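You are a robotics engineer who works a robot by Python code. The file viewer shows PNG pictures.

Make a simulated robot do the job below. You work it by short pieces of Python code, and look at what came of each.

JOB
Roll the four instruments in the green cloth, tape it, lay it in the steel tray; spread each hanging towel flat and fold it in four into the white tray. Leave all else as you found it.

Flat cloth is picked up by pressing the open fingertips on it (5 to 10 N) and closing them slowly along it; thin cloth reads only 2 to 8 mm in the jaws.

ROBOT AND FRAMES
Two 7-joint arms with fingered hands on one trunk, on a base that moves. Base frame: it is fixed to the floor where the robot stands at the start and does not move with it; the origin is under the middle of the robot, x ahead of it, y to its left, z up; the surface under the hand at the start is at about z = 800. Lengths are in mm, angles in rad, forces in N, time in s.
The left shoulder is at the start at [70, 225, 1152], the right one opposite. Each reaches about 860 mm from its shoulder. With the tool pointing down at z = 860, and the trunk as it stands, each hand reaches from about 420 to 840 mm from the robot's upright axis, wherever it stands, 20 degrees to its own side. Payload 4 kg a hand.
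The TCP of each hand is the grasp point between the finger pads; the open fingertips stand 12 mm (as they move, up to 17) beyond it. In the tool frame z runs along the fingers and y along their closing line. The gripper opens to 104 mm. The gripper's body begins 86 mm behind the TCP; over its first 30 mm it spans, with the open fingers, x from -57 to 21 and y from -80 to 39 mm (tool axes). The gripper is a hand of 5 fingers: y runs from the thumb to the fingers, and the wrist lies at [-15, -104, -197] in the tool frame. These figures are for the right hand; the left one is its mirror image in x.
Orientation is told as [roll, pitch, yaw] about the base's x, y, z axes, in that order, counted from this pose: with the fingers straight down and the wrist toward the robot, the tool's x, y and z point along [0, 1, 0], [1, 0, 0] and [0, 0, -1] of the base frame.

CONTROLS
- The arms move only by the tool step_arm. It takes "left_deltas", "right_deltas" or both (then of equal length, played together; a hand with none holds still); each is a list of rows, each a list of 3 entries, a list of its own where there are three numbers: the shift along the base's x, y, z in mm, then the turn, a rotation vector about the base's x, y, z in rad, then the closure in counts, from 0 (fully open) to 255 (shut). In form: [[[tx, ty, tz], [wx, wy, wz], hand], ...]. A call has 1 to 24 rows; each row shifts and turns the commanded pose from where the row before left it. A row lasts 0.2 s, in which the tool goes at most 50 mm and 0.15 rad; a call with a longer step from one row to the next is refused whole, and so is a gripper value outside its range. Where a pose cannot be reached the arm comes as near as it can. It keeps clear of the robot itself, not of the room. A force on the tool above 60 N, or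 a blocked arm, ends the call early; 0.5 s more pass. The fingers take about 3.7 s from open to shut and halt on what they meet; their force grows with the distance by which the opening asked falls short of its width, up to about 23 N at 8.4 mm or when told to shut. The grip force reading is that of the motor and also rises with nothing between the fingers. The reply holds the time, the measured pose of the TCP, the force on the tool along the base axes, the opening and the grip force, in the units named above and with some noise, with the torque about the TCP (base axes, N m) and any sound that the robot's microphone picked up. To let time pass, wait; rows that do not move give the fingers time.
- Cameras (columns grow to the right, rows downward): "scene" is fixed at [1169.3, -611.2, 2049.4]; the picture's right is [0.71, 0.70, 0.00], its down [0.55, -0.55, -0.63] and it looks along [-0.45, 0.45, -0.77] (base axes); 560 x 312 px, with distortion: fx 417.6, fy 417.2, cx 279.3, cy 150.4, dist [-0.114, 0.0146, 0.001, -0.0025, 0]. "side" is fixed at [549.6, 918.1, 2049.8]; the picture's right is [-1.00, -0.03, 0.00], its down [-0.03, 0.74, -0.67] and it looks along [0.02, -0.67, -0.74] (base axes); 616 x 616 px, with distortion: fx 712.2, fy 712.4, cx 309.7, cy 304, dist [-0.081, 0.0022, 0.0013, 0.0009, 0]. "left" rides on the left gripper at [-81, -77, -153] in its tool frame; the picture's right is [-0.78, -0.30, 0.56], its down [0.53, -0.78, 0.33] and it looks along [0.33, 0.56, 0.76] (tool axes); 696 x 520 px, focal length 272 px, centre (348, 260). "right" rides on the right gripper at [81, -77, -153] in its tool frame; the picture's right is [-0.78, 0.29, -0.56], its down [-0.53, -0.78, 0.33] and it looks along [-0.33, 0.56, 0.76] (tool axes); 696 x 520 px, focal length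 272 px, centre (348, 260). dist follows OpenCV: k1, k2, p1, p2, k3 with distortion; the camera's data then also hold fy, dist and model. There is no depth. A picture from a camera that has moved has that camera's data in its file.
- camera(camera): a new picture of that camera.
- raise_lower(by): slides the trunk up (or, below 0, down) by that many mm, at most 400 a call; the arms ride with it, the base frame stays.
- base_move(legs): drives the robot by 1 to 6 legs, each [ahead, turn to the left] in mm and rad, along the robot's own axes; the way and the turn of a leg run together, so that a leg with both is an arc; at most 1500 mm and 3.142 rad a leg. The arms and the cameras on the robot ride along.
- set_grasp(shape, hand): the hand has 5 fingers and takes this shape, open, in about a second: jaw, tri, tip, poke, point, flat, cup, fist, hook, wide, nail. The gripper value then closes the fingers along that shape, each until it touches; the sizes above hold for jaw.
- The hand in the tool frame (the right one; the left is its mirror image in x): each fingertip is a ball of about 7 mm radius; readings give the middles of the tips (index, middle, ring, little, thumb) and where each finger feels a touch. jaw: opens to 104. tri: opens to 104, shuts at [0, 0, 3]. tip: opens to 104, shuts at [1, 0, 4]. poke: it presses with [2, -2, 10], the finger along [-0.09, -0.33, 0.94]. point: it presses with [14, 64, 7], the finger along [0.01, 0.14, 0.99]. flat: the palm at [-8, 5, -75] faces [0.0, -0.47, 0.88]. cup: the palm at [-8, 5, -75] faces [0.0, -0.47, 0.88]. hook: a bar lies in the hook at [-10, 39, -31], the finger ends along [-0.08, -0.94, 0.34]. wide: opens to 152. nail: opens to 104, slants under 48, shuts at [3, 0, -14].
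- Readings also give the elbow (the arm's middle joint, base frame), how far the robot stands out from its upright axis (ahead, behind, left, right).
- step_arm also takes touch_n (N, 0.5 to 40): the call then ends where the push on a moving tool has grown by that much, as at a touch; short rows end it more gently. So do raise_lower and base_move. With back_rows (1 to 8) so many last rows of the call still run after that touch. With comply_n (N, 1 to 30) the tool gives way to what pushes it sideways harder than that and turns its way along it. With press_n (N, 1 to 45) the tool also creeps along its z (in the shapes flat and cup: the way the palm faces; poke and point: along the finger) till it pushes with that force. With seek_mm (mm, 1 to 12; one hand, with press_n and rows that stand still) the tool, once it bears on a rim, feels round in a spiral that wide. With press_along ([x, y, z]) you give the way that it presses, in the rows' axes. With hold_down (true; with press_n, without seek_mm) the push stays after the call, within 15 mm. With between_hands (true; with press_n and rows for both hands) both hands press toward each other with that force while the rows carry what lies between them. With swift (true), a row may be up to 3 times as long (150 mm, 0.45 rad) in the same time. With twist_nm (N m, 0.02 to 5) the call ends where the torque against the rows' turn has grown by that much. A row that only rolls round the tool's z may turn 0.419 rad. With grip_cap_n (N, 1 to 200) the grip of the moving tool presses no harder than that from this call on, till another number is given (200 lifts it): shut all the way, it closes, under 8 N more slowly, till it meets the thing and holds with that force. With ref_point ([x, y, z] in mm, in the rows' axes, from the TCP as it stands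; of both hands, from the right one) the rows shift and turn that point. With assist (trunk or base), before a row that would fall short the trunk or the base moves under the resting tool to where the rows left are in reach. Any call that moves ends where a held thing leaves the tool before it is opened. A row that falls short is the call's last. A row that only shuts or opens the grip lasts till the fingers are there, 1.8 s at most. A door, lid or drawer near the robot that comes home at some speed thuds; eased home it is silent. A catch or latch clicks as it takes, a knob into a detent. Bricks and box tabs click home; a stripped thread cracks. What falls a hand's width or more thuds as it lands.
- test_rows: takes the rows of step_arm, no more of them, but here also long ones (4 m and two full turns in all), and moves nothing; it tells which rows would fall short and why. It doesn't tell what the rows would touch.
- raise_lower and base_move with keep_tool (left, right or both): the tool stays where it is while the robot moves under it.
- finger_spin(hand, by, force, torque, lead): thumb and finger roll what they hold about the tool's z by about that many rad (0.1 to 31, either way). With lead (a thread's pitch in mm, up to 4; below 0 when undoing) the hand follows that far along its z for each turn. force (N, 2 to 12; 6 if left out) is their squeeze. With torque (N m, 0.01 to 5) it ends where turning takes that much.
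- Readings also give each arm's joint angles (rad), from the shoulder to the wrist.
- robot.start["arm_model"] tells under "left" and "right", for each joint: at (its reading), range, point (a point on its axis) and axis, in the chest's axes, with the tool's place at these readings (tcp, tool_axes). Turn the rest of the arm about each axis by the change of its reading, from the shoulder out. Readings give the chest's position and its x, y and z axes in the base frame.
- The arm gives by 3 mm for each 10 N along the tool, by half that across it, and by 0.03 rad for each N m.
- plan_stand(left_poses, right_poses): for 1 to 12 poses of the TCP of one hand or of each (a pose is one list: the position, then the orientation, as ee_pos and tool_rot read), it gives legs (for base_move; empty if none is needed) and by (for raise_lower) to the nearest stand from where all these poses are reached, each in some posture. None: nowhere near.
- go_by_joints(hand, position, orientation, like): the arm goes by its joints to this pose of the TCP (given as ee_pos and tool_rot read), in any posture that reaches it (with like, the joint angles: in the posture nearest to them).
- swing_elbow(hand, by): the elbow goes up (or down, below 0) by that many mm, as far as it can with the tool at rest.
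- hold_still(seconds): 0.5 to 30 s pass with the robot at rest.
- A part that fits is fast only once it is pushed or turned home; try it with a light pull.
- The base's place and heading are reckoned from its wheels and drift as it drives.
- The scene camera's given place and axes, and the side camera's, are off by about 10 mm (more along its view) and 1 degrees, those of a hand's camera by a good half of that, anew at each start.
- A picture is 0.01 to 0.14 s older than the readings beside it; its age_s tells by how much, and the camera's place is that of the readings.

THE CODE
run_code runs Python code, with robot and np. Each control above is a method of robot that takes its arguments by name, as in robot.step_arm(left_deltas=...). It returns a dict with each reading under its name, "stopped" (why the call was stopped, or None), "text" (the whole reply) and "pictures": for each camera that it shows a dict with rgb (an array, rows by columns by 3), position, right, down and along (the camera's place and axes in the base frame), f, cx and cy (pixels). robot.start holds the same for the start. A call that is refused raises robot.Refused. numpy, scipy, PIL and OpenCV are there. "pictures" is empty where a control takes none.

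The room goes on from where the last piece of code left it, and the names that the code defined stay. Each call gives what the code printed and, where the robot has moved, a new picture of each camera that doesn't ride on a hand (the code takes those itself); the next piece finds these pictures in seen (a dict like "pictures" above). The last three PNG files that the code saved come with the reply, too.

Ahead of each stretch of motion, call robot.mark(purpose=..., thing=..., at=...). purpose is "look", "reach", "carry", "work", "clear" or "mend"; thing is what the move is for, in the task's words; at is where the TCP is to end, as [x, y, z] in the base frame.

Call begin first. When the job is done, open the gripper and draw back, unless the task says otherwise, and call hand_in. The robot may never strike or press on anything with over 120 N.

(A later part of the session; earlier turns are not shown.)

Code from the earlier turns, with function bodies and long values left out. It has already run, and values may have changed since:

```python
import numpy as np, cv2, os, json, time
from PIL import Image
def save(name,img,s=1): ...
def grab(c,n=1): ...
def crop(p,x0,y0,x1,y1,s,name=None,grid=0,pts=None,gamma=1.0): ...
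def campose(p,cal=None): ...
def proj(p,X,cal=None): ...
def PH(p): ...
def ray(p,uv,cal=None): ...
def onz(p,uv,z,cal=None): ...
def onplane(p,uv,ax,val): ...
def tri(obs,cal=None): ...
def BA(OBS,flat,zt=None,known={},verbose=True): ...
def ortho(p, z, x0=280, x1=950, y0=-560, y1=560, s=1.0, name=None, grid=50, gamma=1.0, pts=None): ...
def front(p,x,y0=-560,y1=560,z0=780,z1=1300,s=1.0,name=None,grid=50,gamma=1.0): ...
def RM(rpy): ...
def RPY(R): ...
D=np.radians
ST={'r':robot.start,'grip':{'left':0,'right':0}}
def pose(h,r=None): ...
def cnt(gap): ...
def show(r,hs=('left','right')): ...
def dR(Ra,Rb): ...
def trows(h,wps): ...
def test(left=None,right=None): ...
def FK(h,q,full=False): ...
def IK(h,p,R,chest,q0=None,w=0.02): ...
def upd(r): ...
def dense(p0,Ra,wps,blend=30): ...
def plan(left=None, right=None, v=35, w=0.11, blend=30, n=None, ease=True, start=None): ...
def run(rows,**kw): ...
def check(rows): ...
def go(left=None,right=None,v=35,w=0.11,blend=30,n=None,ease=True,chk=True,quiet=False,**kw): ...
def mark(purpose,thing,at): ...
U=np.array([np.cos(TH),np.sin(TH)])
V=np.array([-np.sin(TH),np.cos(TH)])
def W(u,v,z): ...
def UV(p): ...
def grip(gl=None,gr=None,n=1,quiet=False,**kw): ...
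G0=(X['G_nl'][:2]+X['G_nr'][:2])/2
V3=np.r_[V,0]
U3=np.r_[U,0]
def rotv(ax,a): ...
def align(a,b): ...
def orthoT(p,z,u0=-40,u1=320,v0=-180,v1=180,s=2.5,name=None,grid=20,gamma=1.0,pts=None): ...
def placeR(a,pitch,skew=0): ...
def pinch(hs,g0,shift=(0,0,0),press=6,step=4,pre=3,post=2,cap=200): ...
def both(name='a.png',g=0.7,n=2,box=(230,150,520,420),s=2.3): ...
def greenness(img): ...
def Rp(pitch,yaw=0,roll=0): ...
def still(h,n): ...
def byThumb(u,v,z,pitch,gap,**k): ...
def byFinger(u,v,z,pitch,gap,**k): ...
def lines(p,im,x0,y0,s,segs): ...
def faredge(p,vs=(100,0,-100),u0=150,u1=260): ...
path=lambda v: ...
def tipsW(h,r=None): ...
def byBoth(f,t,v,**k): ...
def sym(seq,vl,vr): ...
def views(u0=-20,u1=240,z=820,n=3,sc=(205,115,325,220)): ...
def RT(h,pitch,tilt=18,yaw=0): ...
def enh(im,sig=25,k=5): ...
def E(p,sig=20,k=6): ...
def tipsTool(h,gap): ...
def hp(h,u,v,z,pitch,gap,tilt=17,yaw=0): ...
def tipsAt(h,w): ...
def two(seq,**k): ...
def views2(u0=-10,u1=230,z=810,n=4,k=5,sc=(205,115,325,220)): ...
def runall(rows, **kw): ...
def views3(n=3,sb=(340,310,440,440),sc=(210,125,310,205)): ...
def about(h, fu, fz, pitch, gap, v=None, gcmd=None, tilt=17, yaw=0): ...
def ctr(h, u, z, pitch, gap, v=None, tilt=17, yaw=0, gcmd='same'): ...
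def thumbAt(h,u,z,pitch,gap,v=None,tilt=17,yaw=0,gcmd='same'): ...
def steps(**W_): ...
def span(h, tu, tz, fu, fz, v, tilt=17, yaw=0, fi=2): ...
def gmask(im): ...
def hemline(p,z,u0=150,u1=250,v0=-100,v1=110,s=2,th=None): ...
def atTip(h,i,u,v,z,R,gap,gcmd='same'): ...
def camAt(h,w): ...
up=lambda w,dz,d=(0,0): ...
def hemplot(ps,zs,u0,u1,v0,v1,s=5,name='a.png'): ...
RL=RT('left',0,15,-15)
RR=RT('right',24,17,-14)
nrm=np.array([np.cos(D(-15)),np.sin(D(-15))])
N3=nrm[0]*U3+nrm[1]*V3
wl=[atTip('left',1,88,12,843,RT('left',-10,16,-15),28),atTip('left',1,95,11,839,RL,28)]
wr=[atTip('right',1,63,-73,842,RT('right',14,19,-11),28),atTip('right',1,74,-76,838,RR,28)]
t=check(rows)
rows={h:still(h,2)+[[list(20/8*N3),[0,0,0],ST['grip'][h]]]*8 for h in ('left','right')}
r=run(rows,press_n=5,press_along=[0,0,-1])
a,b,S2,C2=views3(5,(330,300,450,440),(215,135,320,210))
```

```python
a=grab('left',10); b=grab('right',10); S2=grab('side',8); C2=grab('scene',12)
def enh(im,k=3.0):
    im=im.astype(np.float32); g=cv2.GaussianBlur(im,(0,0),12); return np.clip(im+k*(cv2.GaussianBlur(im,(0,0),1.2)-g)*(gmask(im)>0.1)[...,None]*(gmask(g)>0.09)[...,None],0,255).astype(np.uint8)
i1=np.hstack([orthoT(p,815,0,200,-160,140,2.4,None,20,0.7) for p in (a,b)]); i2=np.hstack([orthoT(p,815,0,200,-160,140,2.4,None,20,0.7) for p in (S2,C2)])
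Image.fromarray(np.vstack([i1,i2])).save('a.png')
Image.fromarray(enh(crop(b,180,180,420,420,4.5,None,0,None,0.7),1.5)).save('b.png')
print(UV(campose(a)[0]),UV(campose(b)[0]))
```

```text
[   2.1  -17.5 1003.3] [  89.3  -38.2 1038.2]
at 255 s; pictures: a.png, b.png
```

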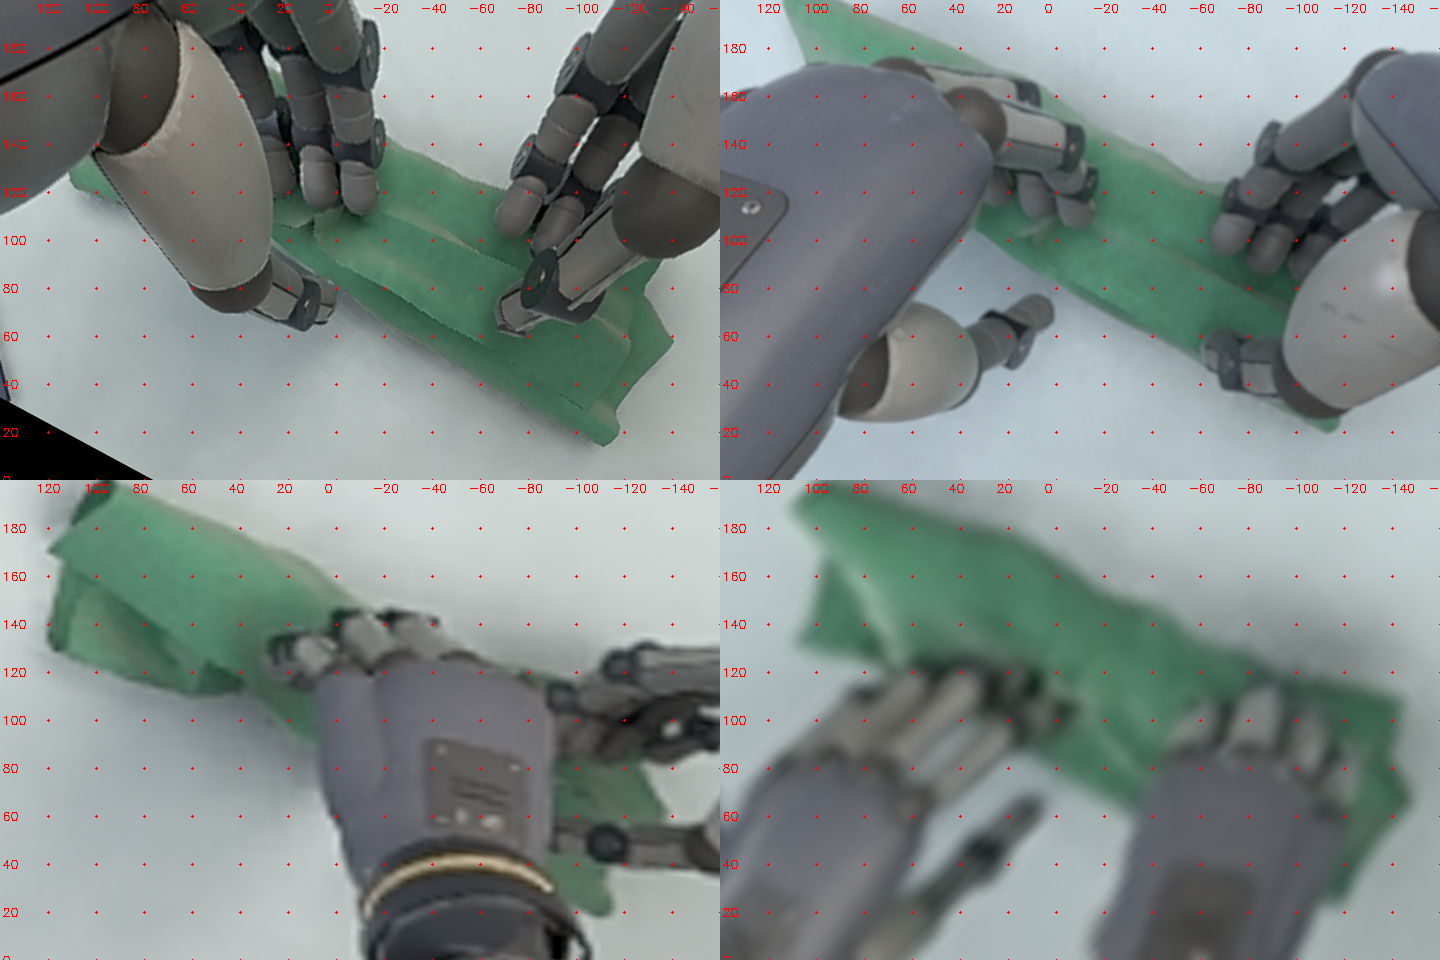

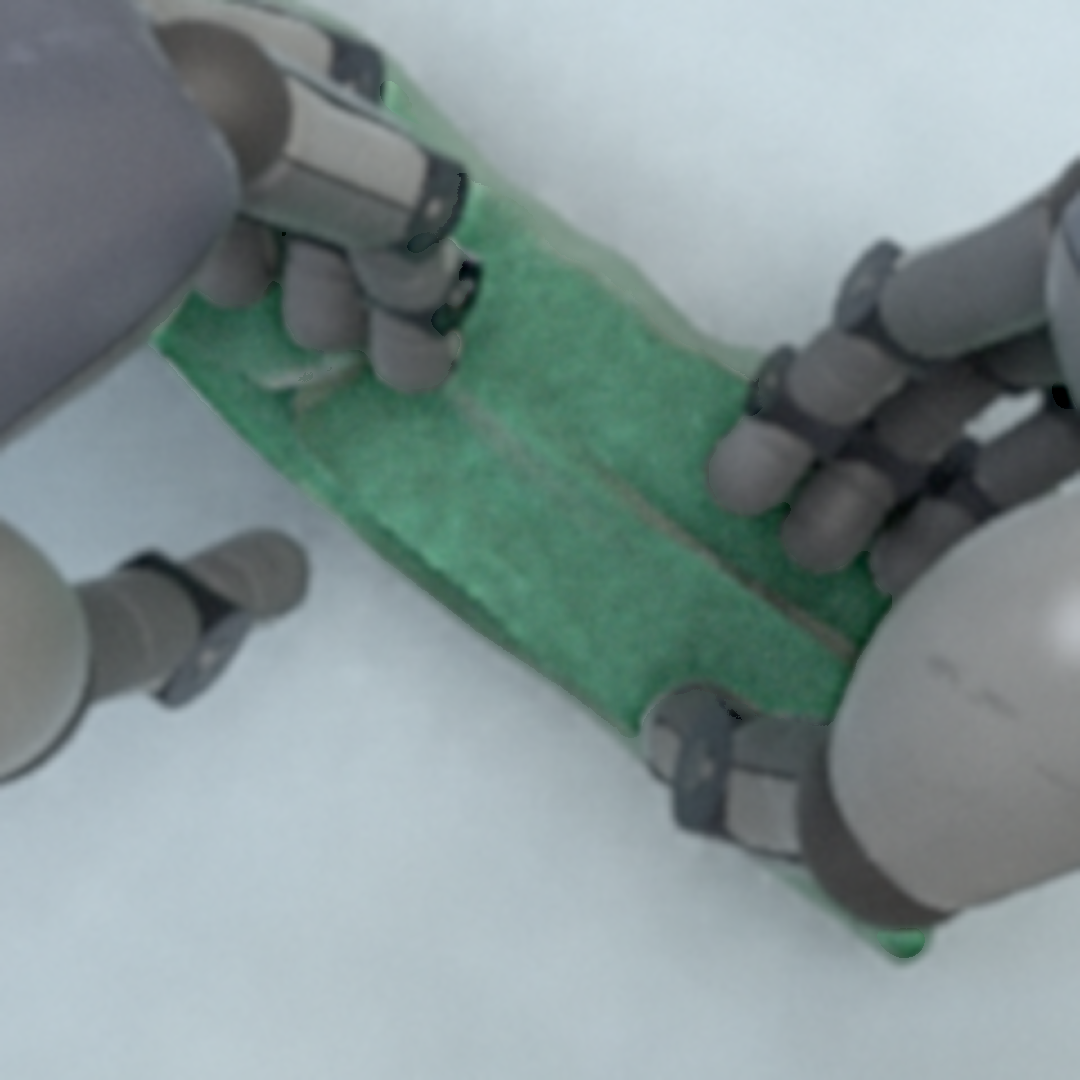

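```python
YR=-28.; A2=np.array([np.sin(D(-YR)),np.cos(D(-YR))]); N2=np.array([np.cos(D(YR)),np.sin(D(YR))])
def SN(s,n,z): q=s*A2+n*N2; return W(q[0],q[1],z)
def toSN(uvz): uvz=np.atleast_2d(uvz); return np.c_[uvz[:,:2]@A2,uvz[:,:2]@N2,uvz[:,2]]
def thumbPose(h,s,n,z,pitch,gap,tilt=21):
    R=RT(h,pitch,tilt,YR); return (SN(s,n,z)-R@tipsTool(h,gap)[4],R,gap)
tl=thumbPose('left',68,105,836,18,31); tr=thumbPose('right',-26,108,836,18,31)
tl2=thumbPose('left',68,128,832,37,10); tr2=thumbPose('right',-26,130,832,37,10)
for h,w in (('left',tl),('right',tr),('left',tl2),('right',tr2)): print(toSN(tipsAt(h,w)).round(0).tolist(),camAt(h,w).round(0))
pl,Rl=pose('left'); pr,Rr=pose('right')
wl=[(pl+[0,0,13],RT('left',3,16,-17),31),thumbPose('left',66,100,852,14,31),tl]
wr=[(pr+[0,0,10],RT('right',23,18,-16),31),thumbPose('right',-26,104,852,19,31),tr]
rows,_=plan(left=wl,right=wr,n=10,blend=8); t=check(rows); print(t[:300])
```

```text
[[62.0, 149.0, 823.0], [78.0, 147.0, 817.0], [95.0, 148.0, 815.0], [113.0, 151.0, 820.0], [68.0, 105.0, 836.0]] [ 118.   -8. 1019.]
[[-20.0, 152.0, 823.0], [-36.0, 150.0, 817.0], [-53.0, 151.0, 815.0], [-71.0, 154.0, 820.0], [-26.0, 108.0, 836.0]] [  95.  -58. 1019.]
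[[62.0, 149.0, 818.0], [78.0, 145.0, 813.0], [95.0, 145.0, 811.0], [113.0, 149.0, 814.0], [68.0, 128.0, 832.0]] [ 183.  -43. 1010.]
[[-20.0, 151.0, 818.0], [-36.0, 147.0, 813.0], [-53.0, 147.0, 811.0], [-71.0, 151.0, 814.0], [-26.0, 130.0, 832.0]] [ 160.  -92. 1010.]
every row is in reach
left fingertips at the last pose, as now bent (base frame): [[513.0, -15.0, 822.0], [518.0, 0.0, 816.0], [525.0, 15.0, 814.0], [536.0, 31.0, 819.0], [479.0, 8.0, 834.0]]
right fingertips at the last pose, as now bent (base frame): [[482.0, -91.0, 822.0], [473.0, -104.0, 816.0],
at 255 s; pictures: scene, side
```

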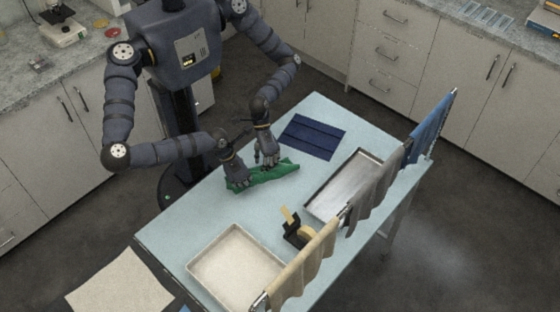

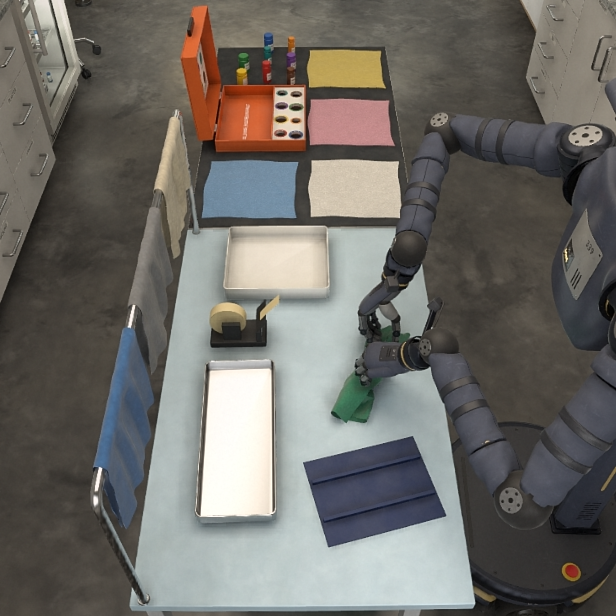

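```python
tl=thumbPose('left',68,105,835,15,31); tr=thumbPose('right',-26,108,835,15,31)
wl=[(pl+[0,0,13],RT('left',3,16,-17),31),thumbPose('left',66,100,852,12,31),tl]
wr=[(pr+[0,0,10],RT('right',23,18,-16),31),thumbPose('right',-26,104,852,17,31),tr]
mark('work','green cloth',tl[0])
rows,_=plan(left=wl,right=wr,n=10,blend=8); t=check(rows); assert 'every row' in t,t
r=runall(rows); show(r); print(toSN(tipsW('left')),toSN(tipsW('right')))
r=run({h:still(h,6) for h in ('left','right')},press_n=4,press_along=[0,0,-1]); show(r); print(toSN(tipsW('left')),toSN(tipsW('right')))
a,b,S2,C2=views3(4,(320,300,450,440),(215,135,320,210))
```

```text
t 257.3 stopped: None
  left [498.7  -0.4 830.3] rpy [-21.4  15.3 -25. ] F [-0.8 -0.8  1.3] gap 31.0 gf 0.1
  right [461.1 -88.8 830.2] rpy [ 21.1  15.1 -24.9] F [-1.3 -0.1  1.9] gap 31.6 gf 0.0
   left joints allow a turn about the tool's z of [1.745, -2.269]
   right joints allow a turn about the tool's z of [1.571, -6.283]
[[ 62.6 149.8 823.1]
 [ 77.9 148.2 816.7]
 [ 94.6 148.1 814.9]
 [114.2 150.7 819.3]
 [ 68.4 104.7 833.1]] [[-20.  152.2 822.9]
 [-34.9 151.5 816.9]
 [-52.7 150.7 814.6]
 [-70.9 154.5 819.2]
 [-26.  109.4 833.7]]
t 259.2 stopped: None
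  left [499.   -0.6 828.3] rpy [-21.3  15.3 -25. ] F [-1.   0.3  3.6] gap 31.2 gf 0.1
  right [461.4 -89.1 829.4] rpy [ 21.   15.2 -24.9] F [-1.2 -0.2  5.4] gap 29.4 gf 0.1
   left_mean force [-0.91, -0.15, 2.64]
   right_mean force [-1.46, 0.2, 3.7]
   right_touch [None, None, None, None, [-4.9, -27.1, 12.0]]
   left joints allow a turn about the tool's z of [1.745, -2.269]
   right joints allow a turn about the tool's z of [1.571, -6.283]
[[ 62.5 150.2 821.1]
 [ 77.9 148.5 814.7]
 [ 94.5 148.5 813. ]
 [114.1 151.1 817.4]
 [ 68.9 104.6 832.5]] [[-20.1 152.5 822. ]
 [-35.1 151.9 816.1]
 [-52.9 151.1 813.8]
 [-71.1 154.9 818.4]
 [-25.8 107.6 832.8]]
at 260 s; pictures: scene, side, a.png, b.png
```

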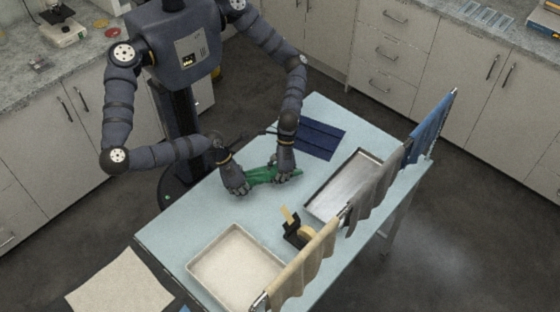

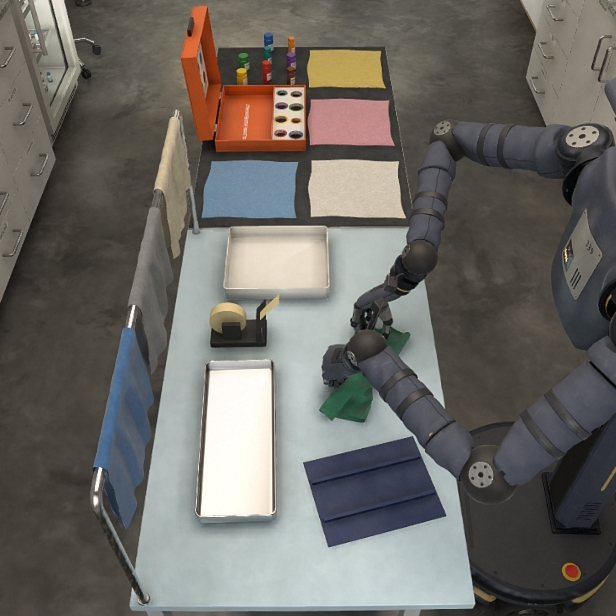

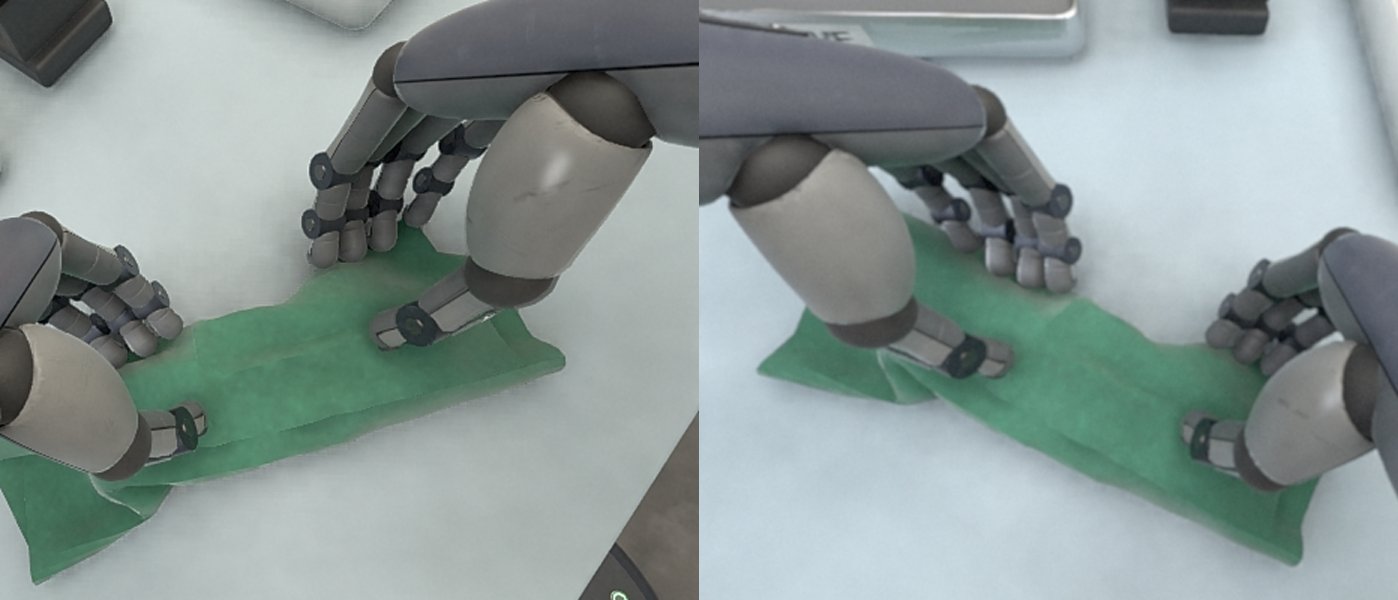

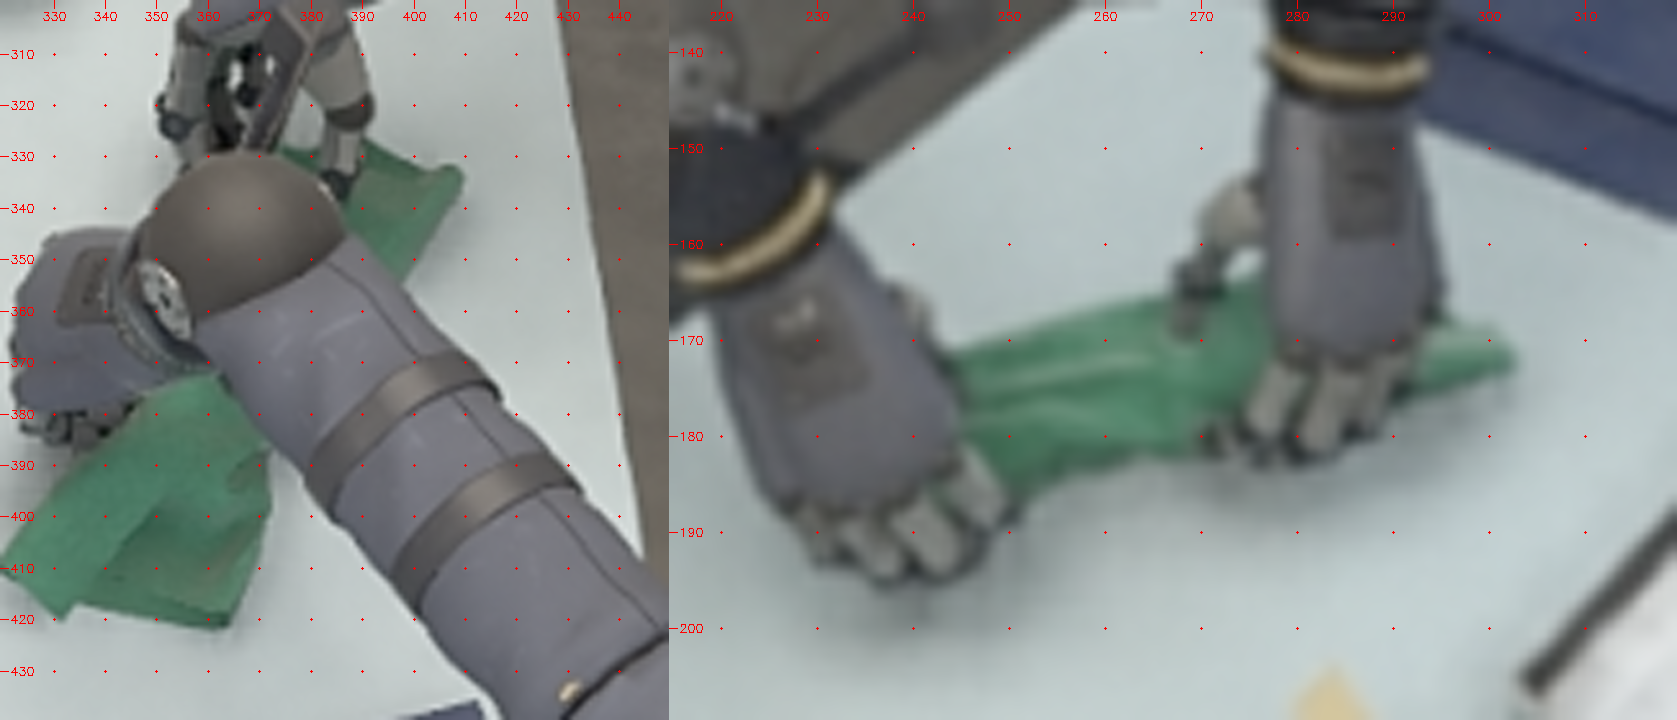

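```python
def troll(h,s,n0,nf,z0):
    out=[]
    for k in range(1,7):
        n=n0+3*k; dz=17.0; sp=np.hypot(nf-n,dz); gap=sp-15.5; pit=np.degrees(np.arctan2(dz-3.8,nf-n))-1.8
        out.append(thumbPose(h,s,n,z0,pit,gap))
    return out
wl=troll('left',68.5,105,148,831.5); wr=troll('right',-26,108,151,831.5)
for h,w in (('left',wl[0]),('left',wl[-1])): print(toSN(tipsAt(h,w)).round(0).tolist(),w[2])
rows=steps(left=wl,right=wr); t=check(rows); assert 'every row' in t,t
r=runall(rows); show(r); print(toSN(tipsW('left')),toSN(tipsW('right')))
a,b,S2,C2=views3(6,(310,300,440,440),(215,135,320,210))
```

```text
[[63.0, 150.0, 820.0], [78.0, 148.0, 815.0], [95.0, 148.0, 812.0], [114.0, 151.0, 817.0], [69.0, 108.0, 832.0]] 27.96262762420146
[[63.0, 150.0, 820.0], [78.0, 148.0, 814.0], [95.0, 148.0, 812.0], [114.0, 151.0, 816.0], [69.0, 123.0, 832.0]] 14.73243291566195
t 261.8 stopped: None
  left [507.5  -4.8 826.3] rpy [-20.9  26.1 -24.9] F [-2.   0.2  2. ] gap 12.8 gf 1.9
  right [469.8 -93.8 826.9] rpy [ 20.6  25.9 -24.9] F [1.1 0.9 2.5] gap 13.8 gf 3.4
   left joints allow a turn about the tool's z of [1.396, -1.745]
   right joints allow a turn about the tool's z of [1.92, -6.283]
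[[ 63.3 148.4 820.1]
 [ 78.2 145.8 814.9]
 [ 94.6 142.5 814.2]
 [112.3 146.2 817.9]
 [ 67.8 128.7 829. ]] [[-20.  151.8 820.3]
 [-36.3 149.7 814. ]
 [-53.8 145.3 814. ]
 [-70.5 150.  818.6]
 [-25.4 132.  829.9]]
at 262 s; pictures: scene, side, a.png, b.png
```

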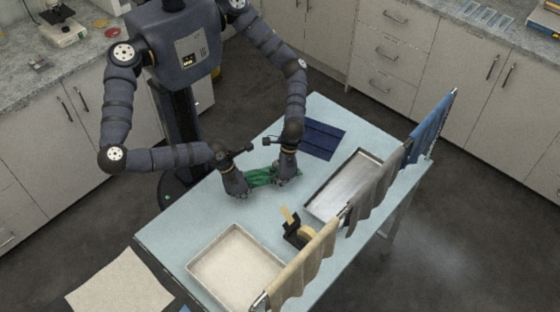

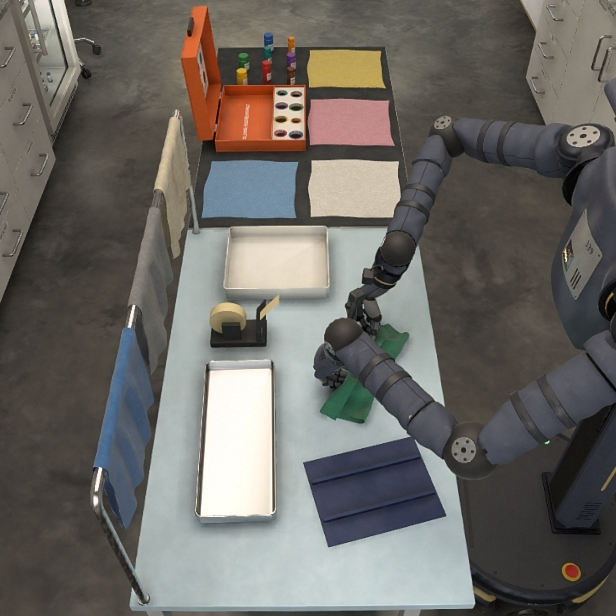

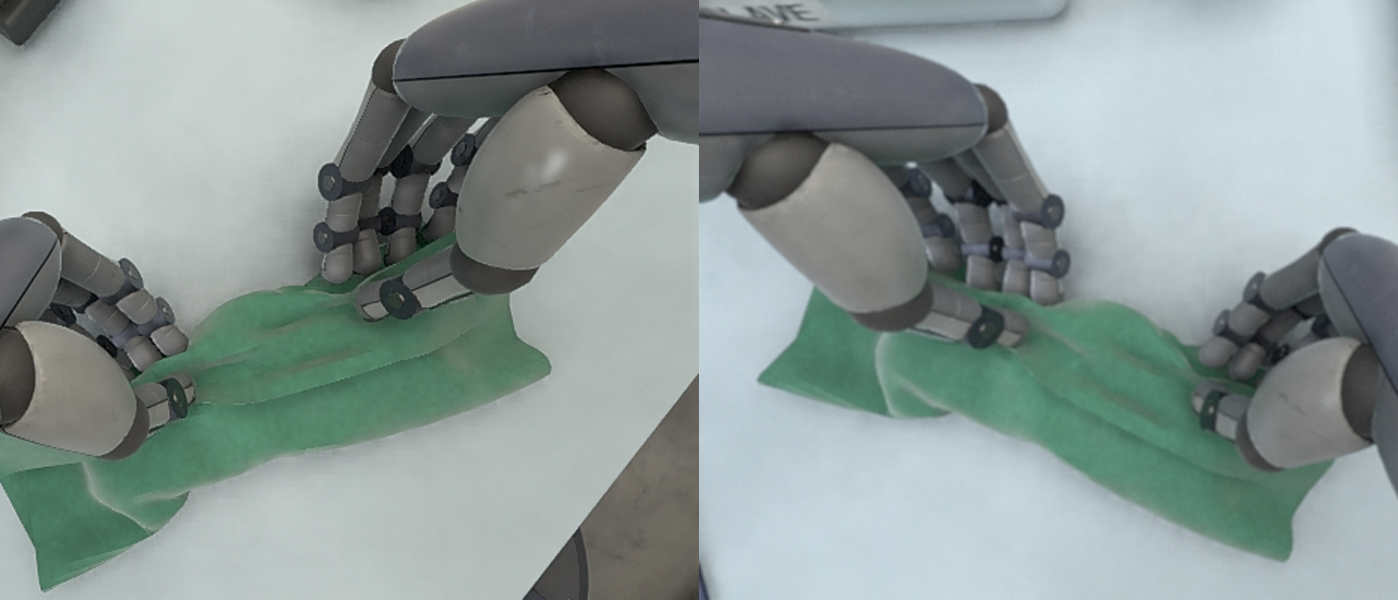

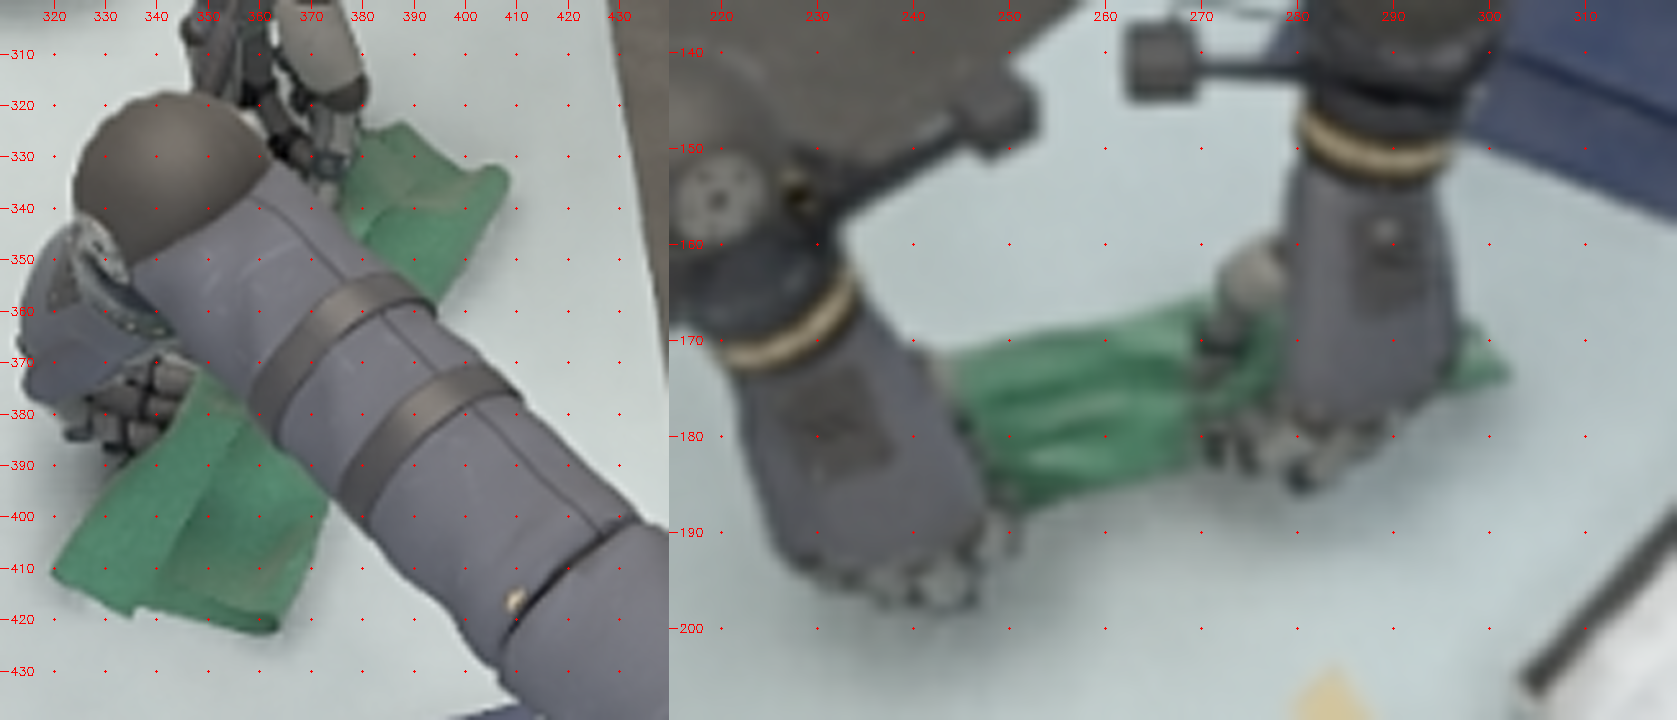

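```python
def orthoS(p,z,n0=40,n1=190,s0=-110,s1=210,sc=4,gamma=0.7,grid=20):
    ns=np.arange(n1,n0,-1/sc); ss=np.arange(s1,s0,-1/sc); NN,SS=np.meshgrid(ns,ss,indexing='ij')
    q=np.outer(SS.ravel(),A2)+np.outer(NN.ravel(),N2)
    Wd=np.c_[G0+np.outer(q[:,0],U)+np.outer(q[:,1],V),np.full(NN.size,z)]
    uv=proj(p,Wd).astype(np.float32)
    im=cv2.remap(np.asarray(p['rgb'],np.float32),uv[:,0].reshape(NN.shape),uv[:,1].reshape(NN.shape),cv2.INTER_CUBIC).clip(0,255)
    im=(255*(im/255)**gamma).astype(np.uint8).copy()
    for n in range(int(np.ceil(n0/grid))*grid,int(n1),grid):
        cv2.putText(im,str(n),(2,int((n1-n)*sc)+4),0,0.45,(255,0,0),1)
        for s in range(int(np.ceil(s0/grid))*grid,int(s1),grid): cv2.drawMarker(im,(int((s1-s)*sc),int((n1-n)*sc)),(255,0,0),cv2.MARKER_CROSS,3,1)
    for s in range(int(np.ceil(s0/grid))*grid,int(s1),grid): cv2.putText(im,str(s),(int((s1-s)*sc)-12,12),0,0.45,(255,0,0),1)
    return im
Image.fromarray(np.vstack([orthoS(p,825,50,175) for p in (a,b)])).save('a.png')
```

```text
at 262 s; pictures: a.png
```

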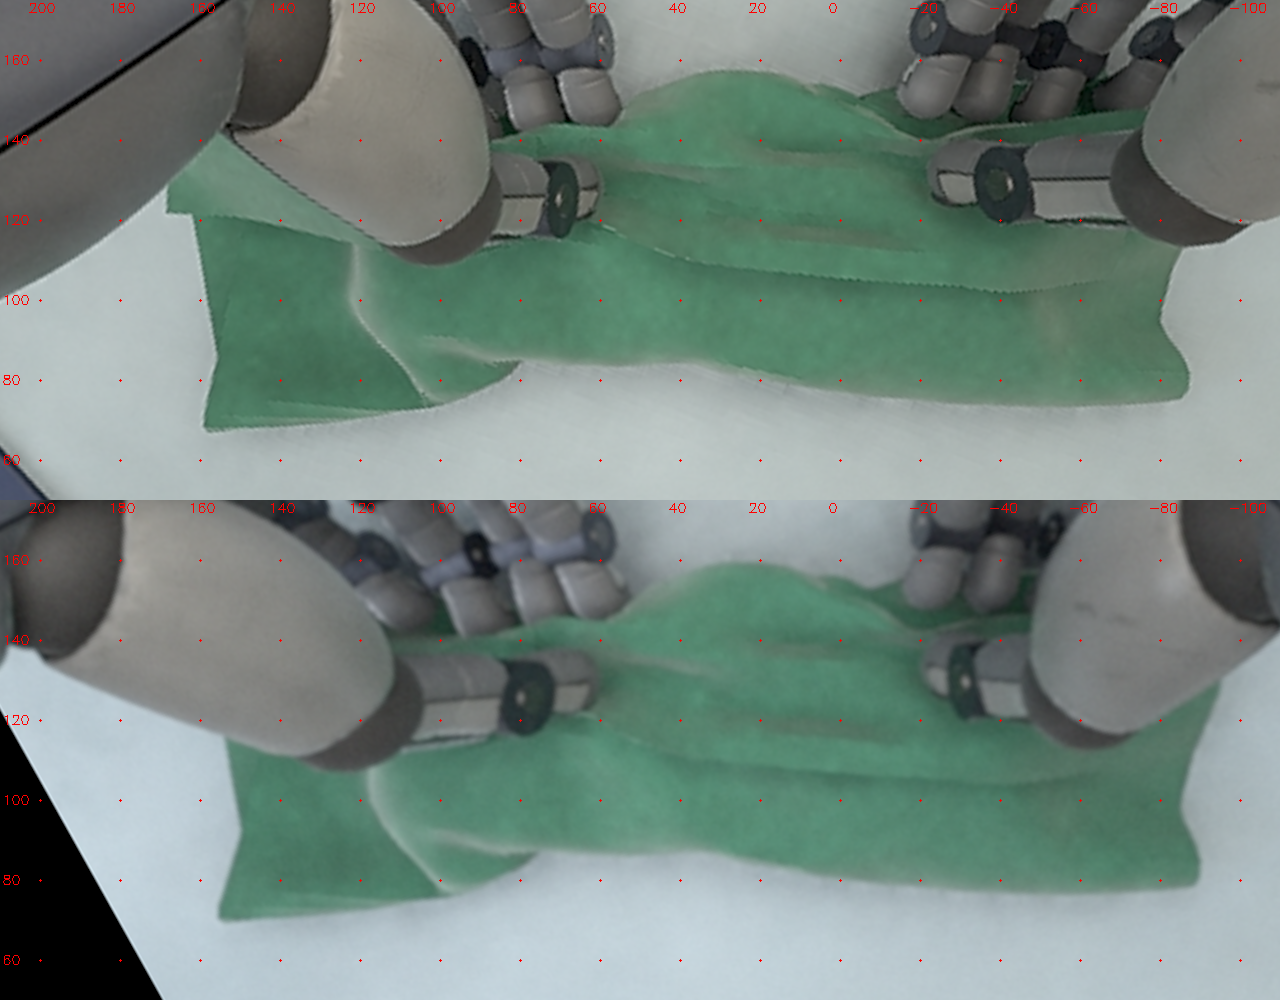

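```python
def tback(h,s,n0,n1,nf,z0,k=5):
    out=[]
    for i in range(1,k+1):
        n=n0+(n1-n0)*i/k; dz=17.0; sp=np.hypot(nf-n,dz); gap=sp-15.5+1.5; pit=np.degrees(np.arctan2(dz-3.8,nf-n))-1.8
        out.append(thumbPose(h,s,n,z0,min(pit,27),gap))
    return out
wl=tback('left',68.5,126,109,149,830.5); wr=tback('right',-26,129,118,152,830.5)
print([round(w[2]) for w in wl],[round(w[2]) for w in wr])
rows=steps(left=wl,right=wr); t=check(rows); assert 'every row' in t,t
r=runall(rows); show(r); print(toSN(tipsW('left')),toSN(tipsW('right')))
a,b,S2,C2=views3(6,(310,300,440,440),(215,135,320,210))
Image.fromarray(np.vstack([orthoS(p,825,50,175) for p in (a,b)])).save('c.png')
```

```text
[17, 20, 23, 26, 29] [16, 18, 20, 22, 24]
t 263.4 stopped: None
  left [502.   -1.2 826.6] rpy [-21.1  16.7 -25. ] F [-0.2 -1.2  1.7] gap 30.8 gf 0.0
  right [467.1 -91.  826.4] rpy [ 21.3  19.6 -24.9] F [1.6 0.3 2.4] gap 23.6 gf 0.0
   left joints allow a turn about the tool's z of [1.745, -2.269]
   right joints allow a turn about the tool's z of [1.745, -6.283]
[[ 63.8 151.9 818.8]
 [ 79.9 149.5 813.6]
 [ 95.7 150.1 811.1]
 [113.9 153.6 816.7]
 [ 68.8 107.4 830.9]] [[-18.9 155.6 818.5]
 [-35.3 153.7 812.6]
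 [-50.7 153.1 810.5]
 [-71.3 157.3 815. ]
 [-25.1 118.2 830.8]]
at 264 s; pictures: scene, side, a.png, b.png, c.png
```

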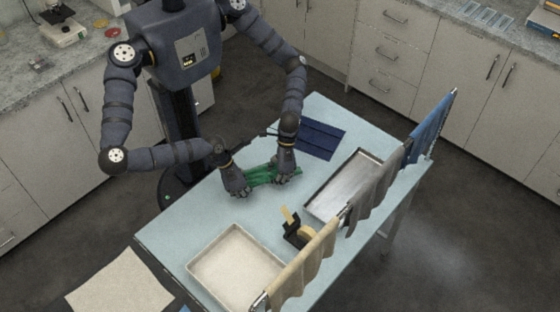

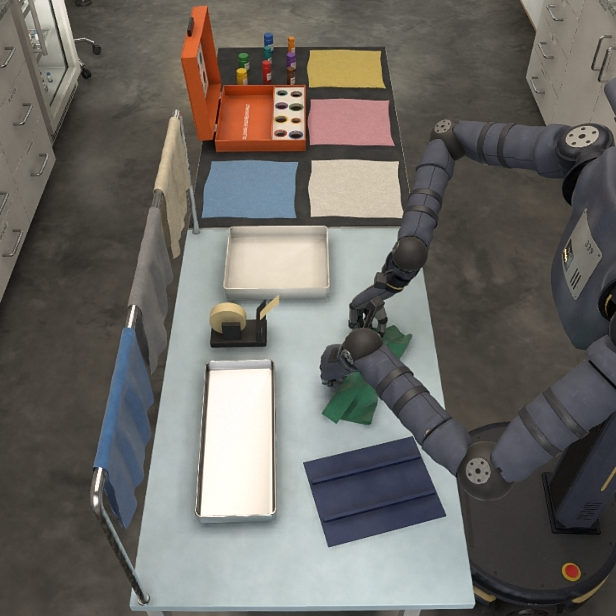

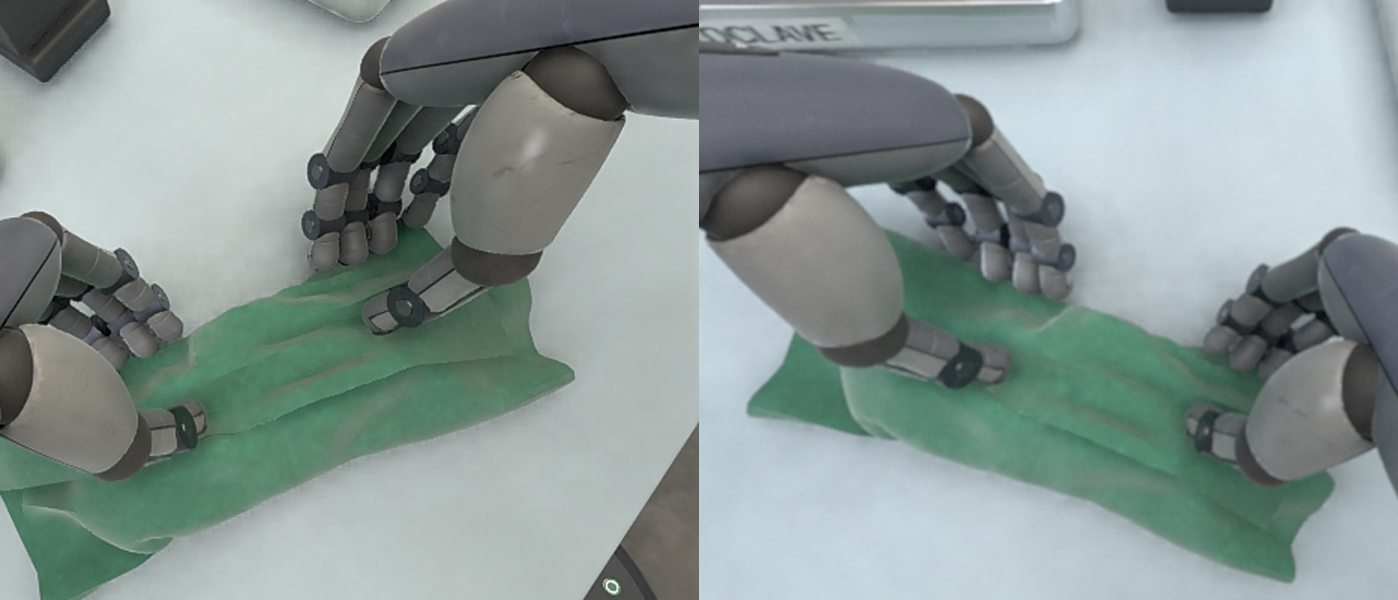

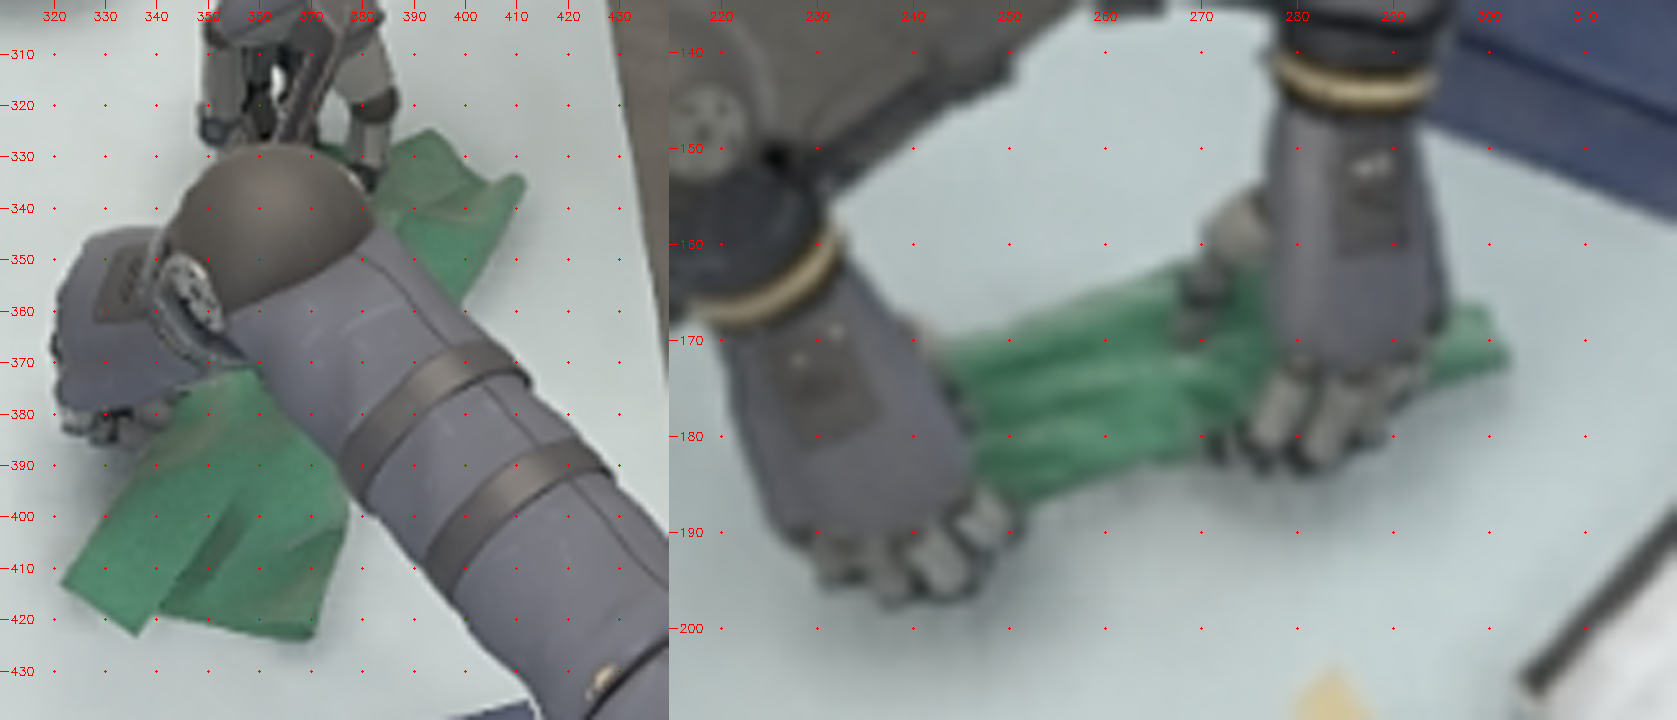

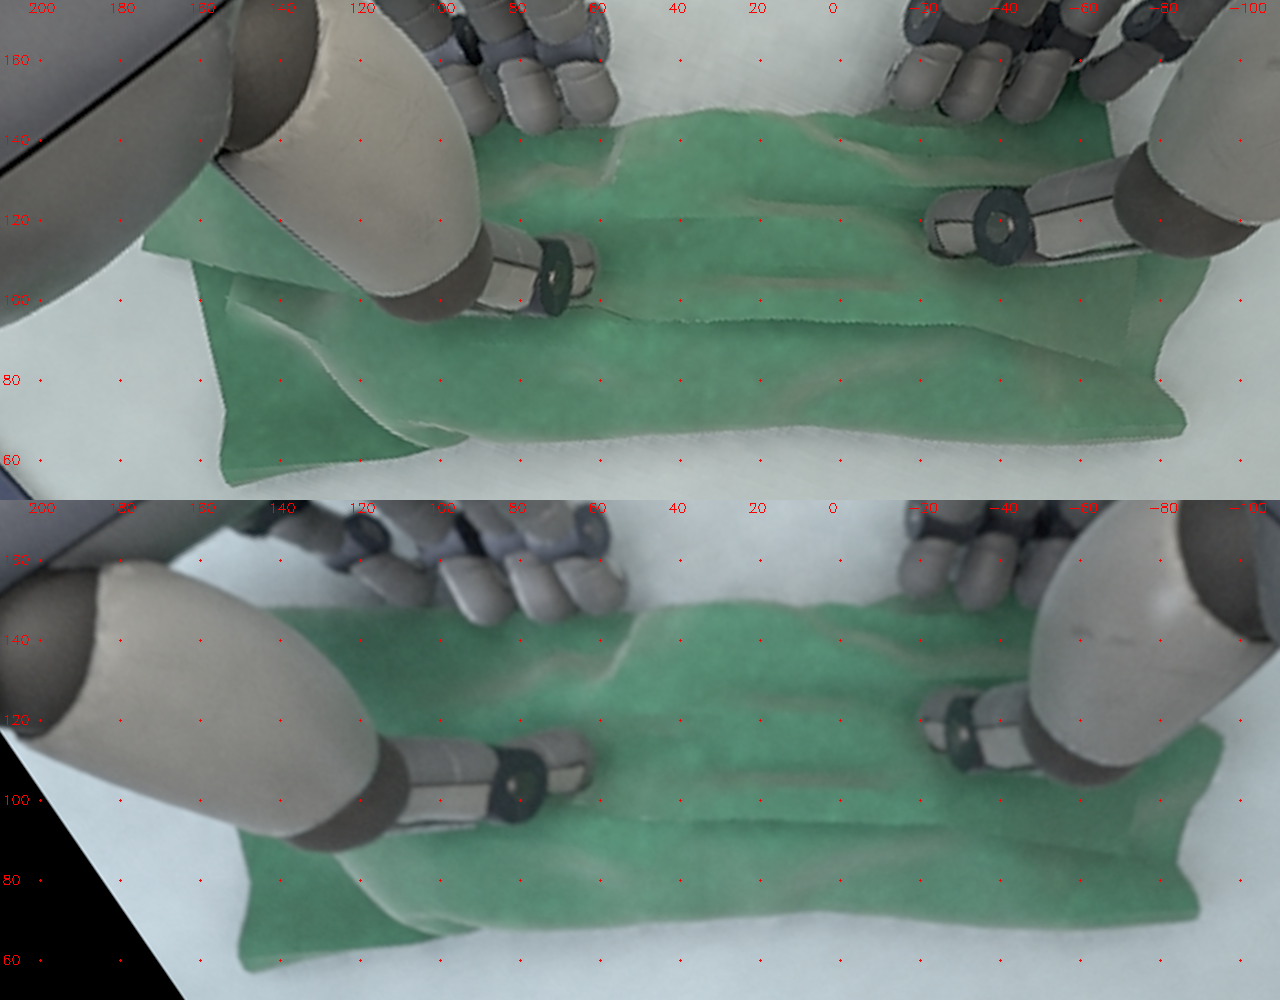

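```python
NN3=N2[0]*U3+N2[1]*V3; AA3=A2[0]*U3+A2[1]*V3
Rt=RT('right',-37,20,0)
dT=np.array([0.6,0.02,-0.8]); dT/=np.linalg.norm(dT); Tfree=np.array([668,-114.7,925.])
pr,Rr=pose('right')
preT=Tfree-38*dT+np.array([0,-2,0])
wr=[(pr+4*NN3+[0,0,14],Rr,30),(pr+10*NN3+[0,-10,60],RT('right',10,21,-22),34),(np.array([560,-125,955.]),RT('right',-22,20,-6),34),(preT,Rt,34)]
print([camAt('right',w).round(0).tolist() for w in wr],camAt('left',pose('left')))
mark('reach','tape',Tfree+10*dT)
rows,_=plan(right=wr,v=30,blend=25); t=check(rows); print(len(rows['right'])); assert 'every row' in t,t
r=runall(rows); show(r); print(toSN(tipsW('left'))[4])
a,b,S2,C2=views3(6,(230,270,440,440),(240,150,340,250))
```

```text
[[109.0, -65.0, 1028.0], [83.0, -66.0, 1069.0], [68.0, -89.0, 1085.0], [121.0, -100.0, 1046.0]] [ 117.9   -6.5 1013.4]
13
t 267.1 stopped: None
  left [502.   -1.4 826.5] rpy [-21.1  16.7 -25. ] F [-0.5  0.1  1.6] gap 29.4 gf 0.0
  right [ 645.1 -118.3  955.2] rpy [ 19.8 -37.3   3.2] F [ 2.3 -2.6  0.6] gap 33.2 gf 0.1
   right joints allow a turn about the tool's z of [2.793, -5.411]
[ 69.1 107.7 829.6]
at 267 s; pictures: scene, side, a.png, b.png
```

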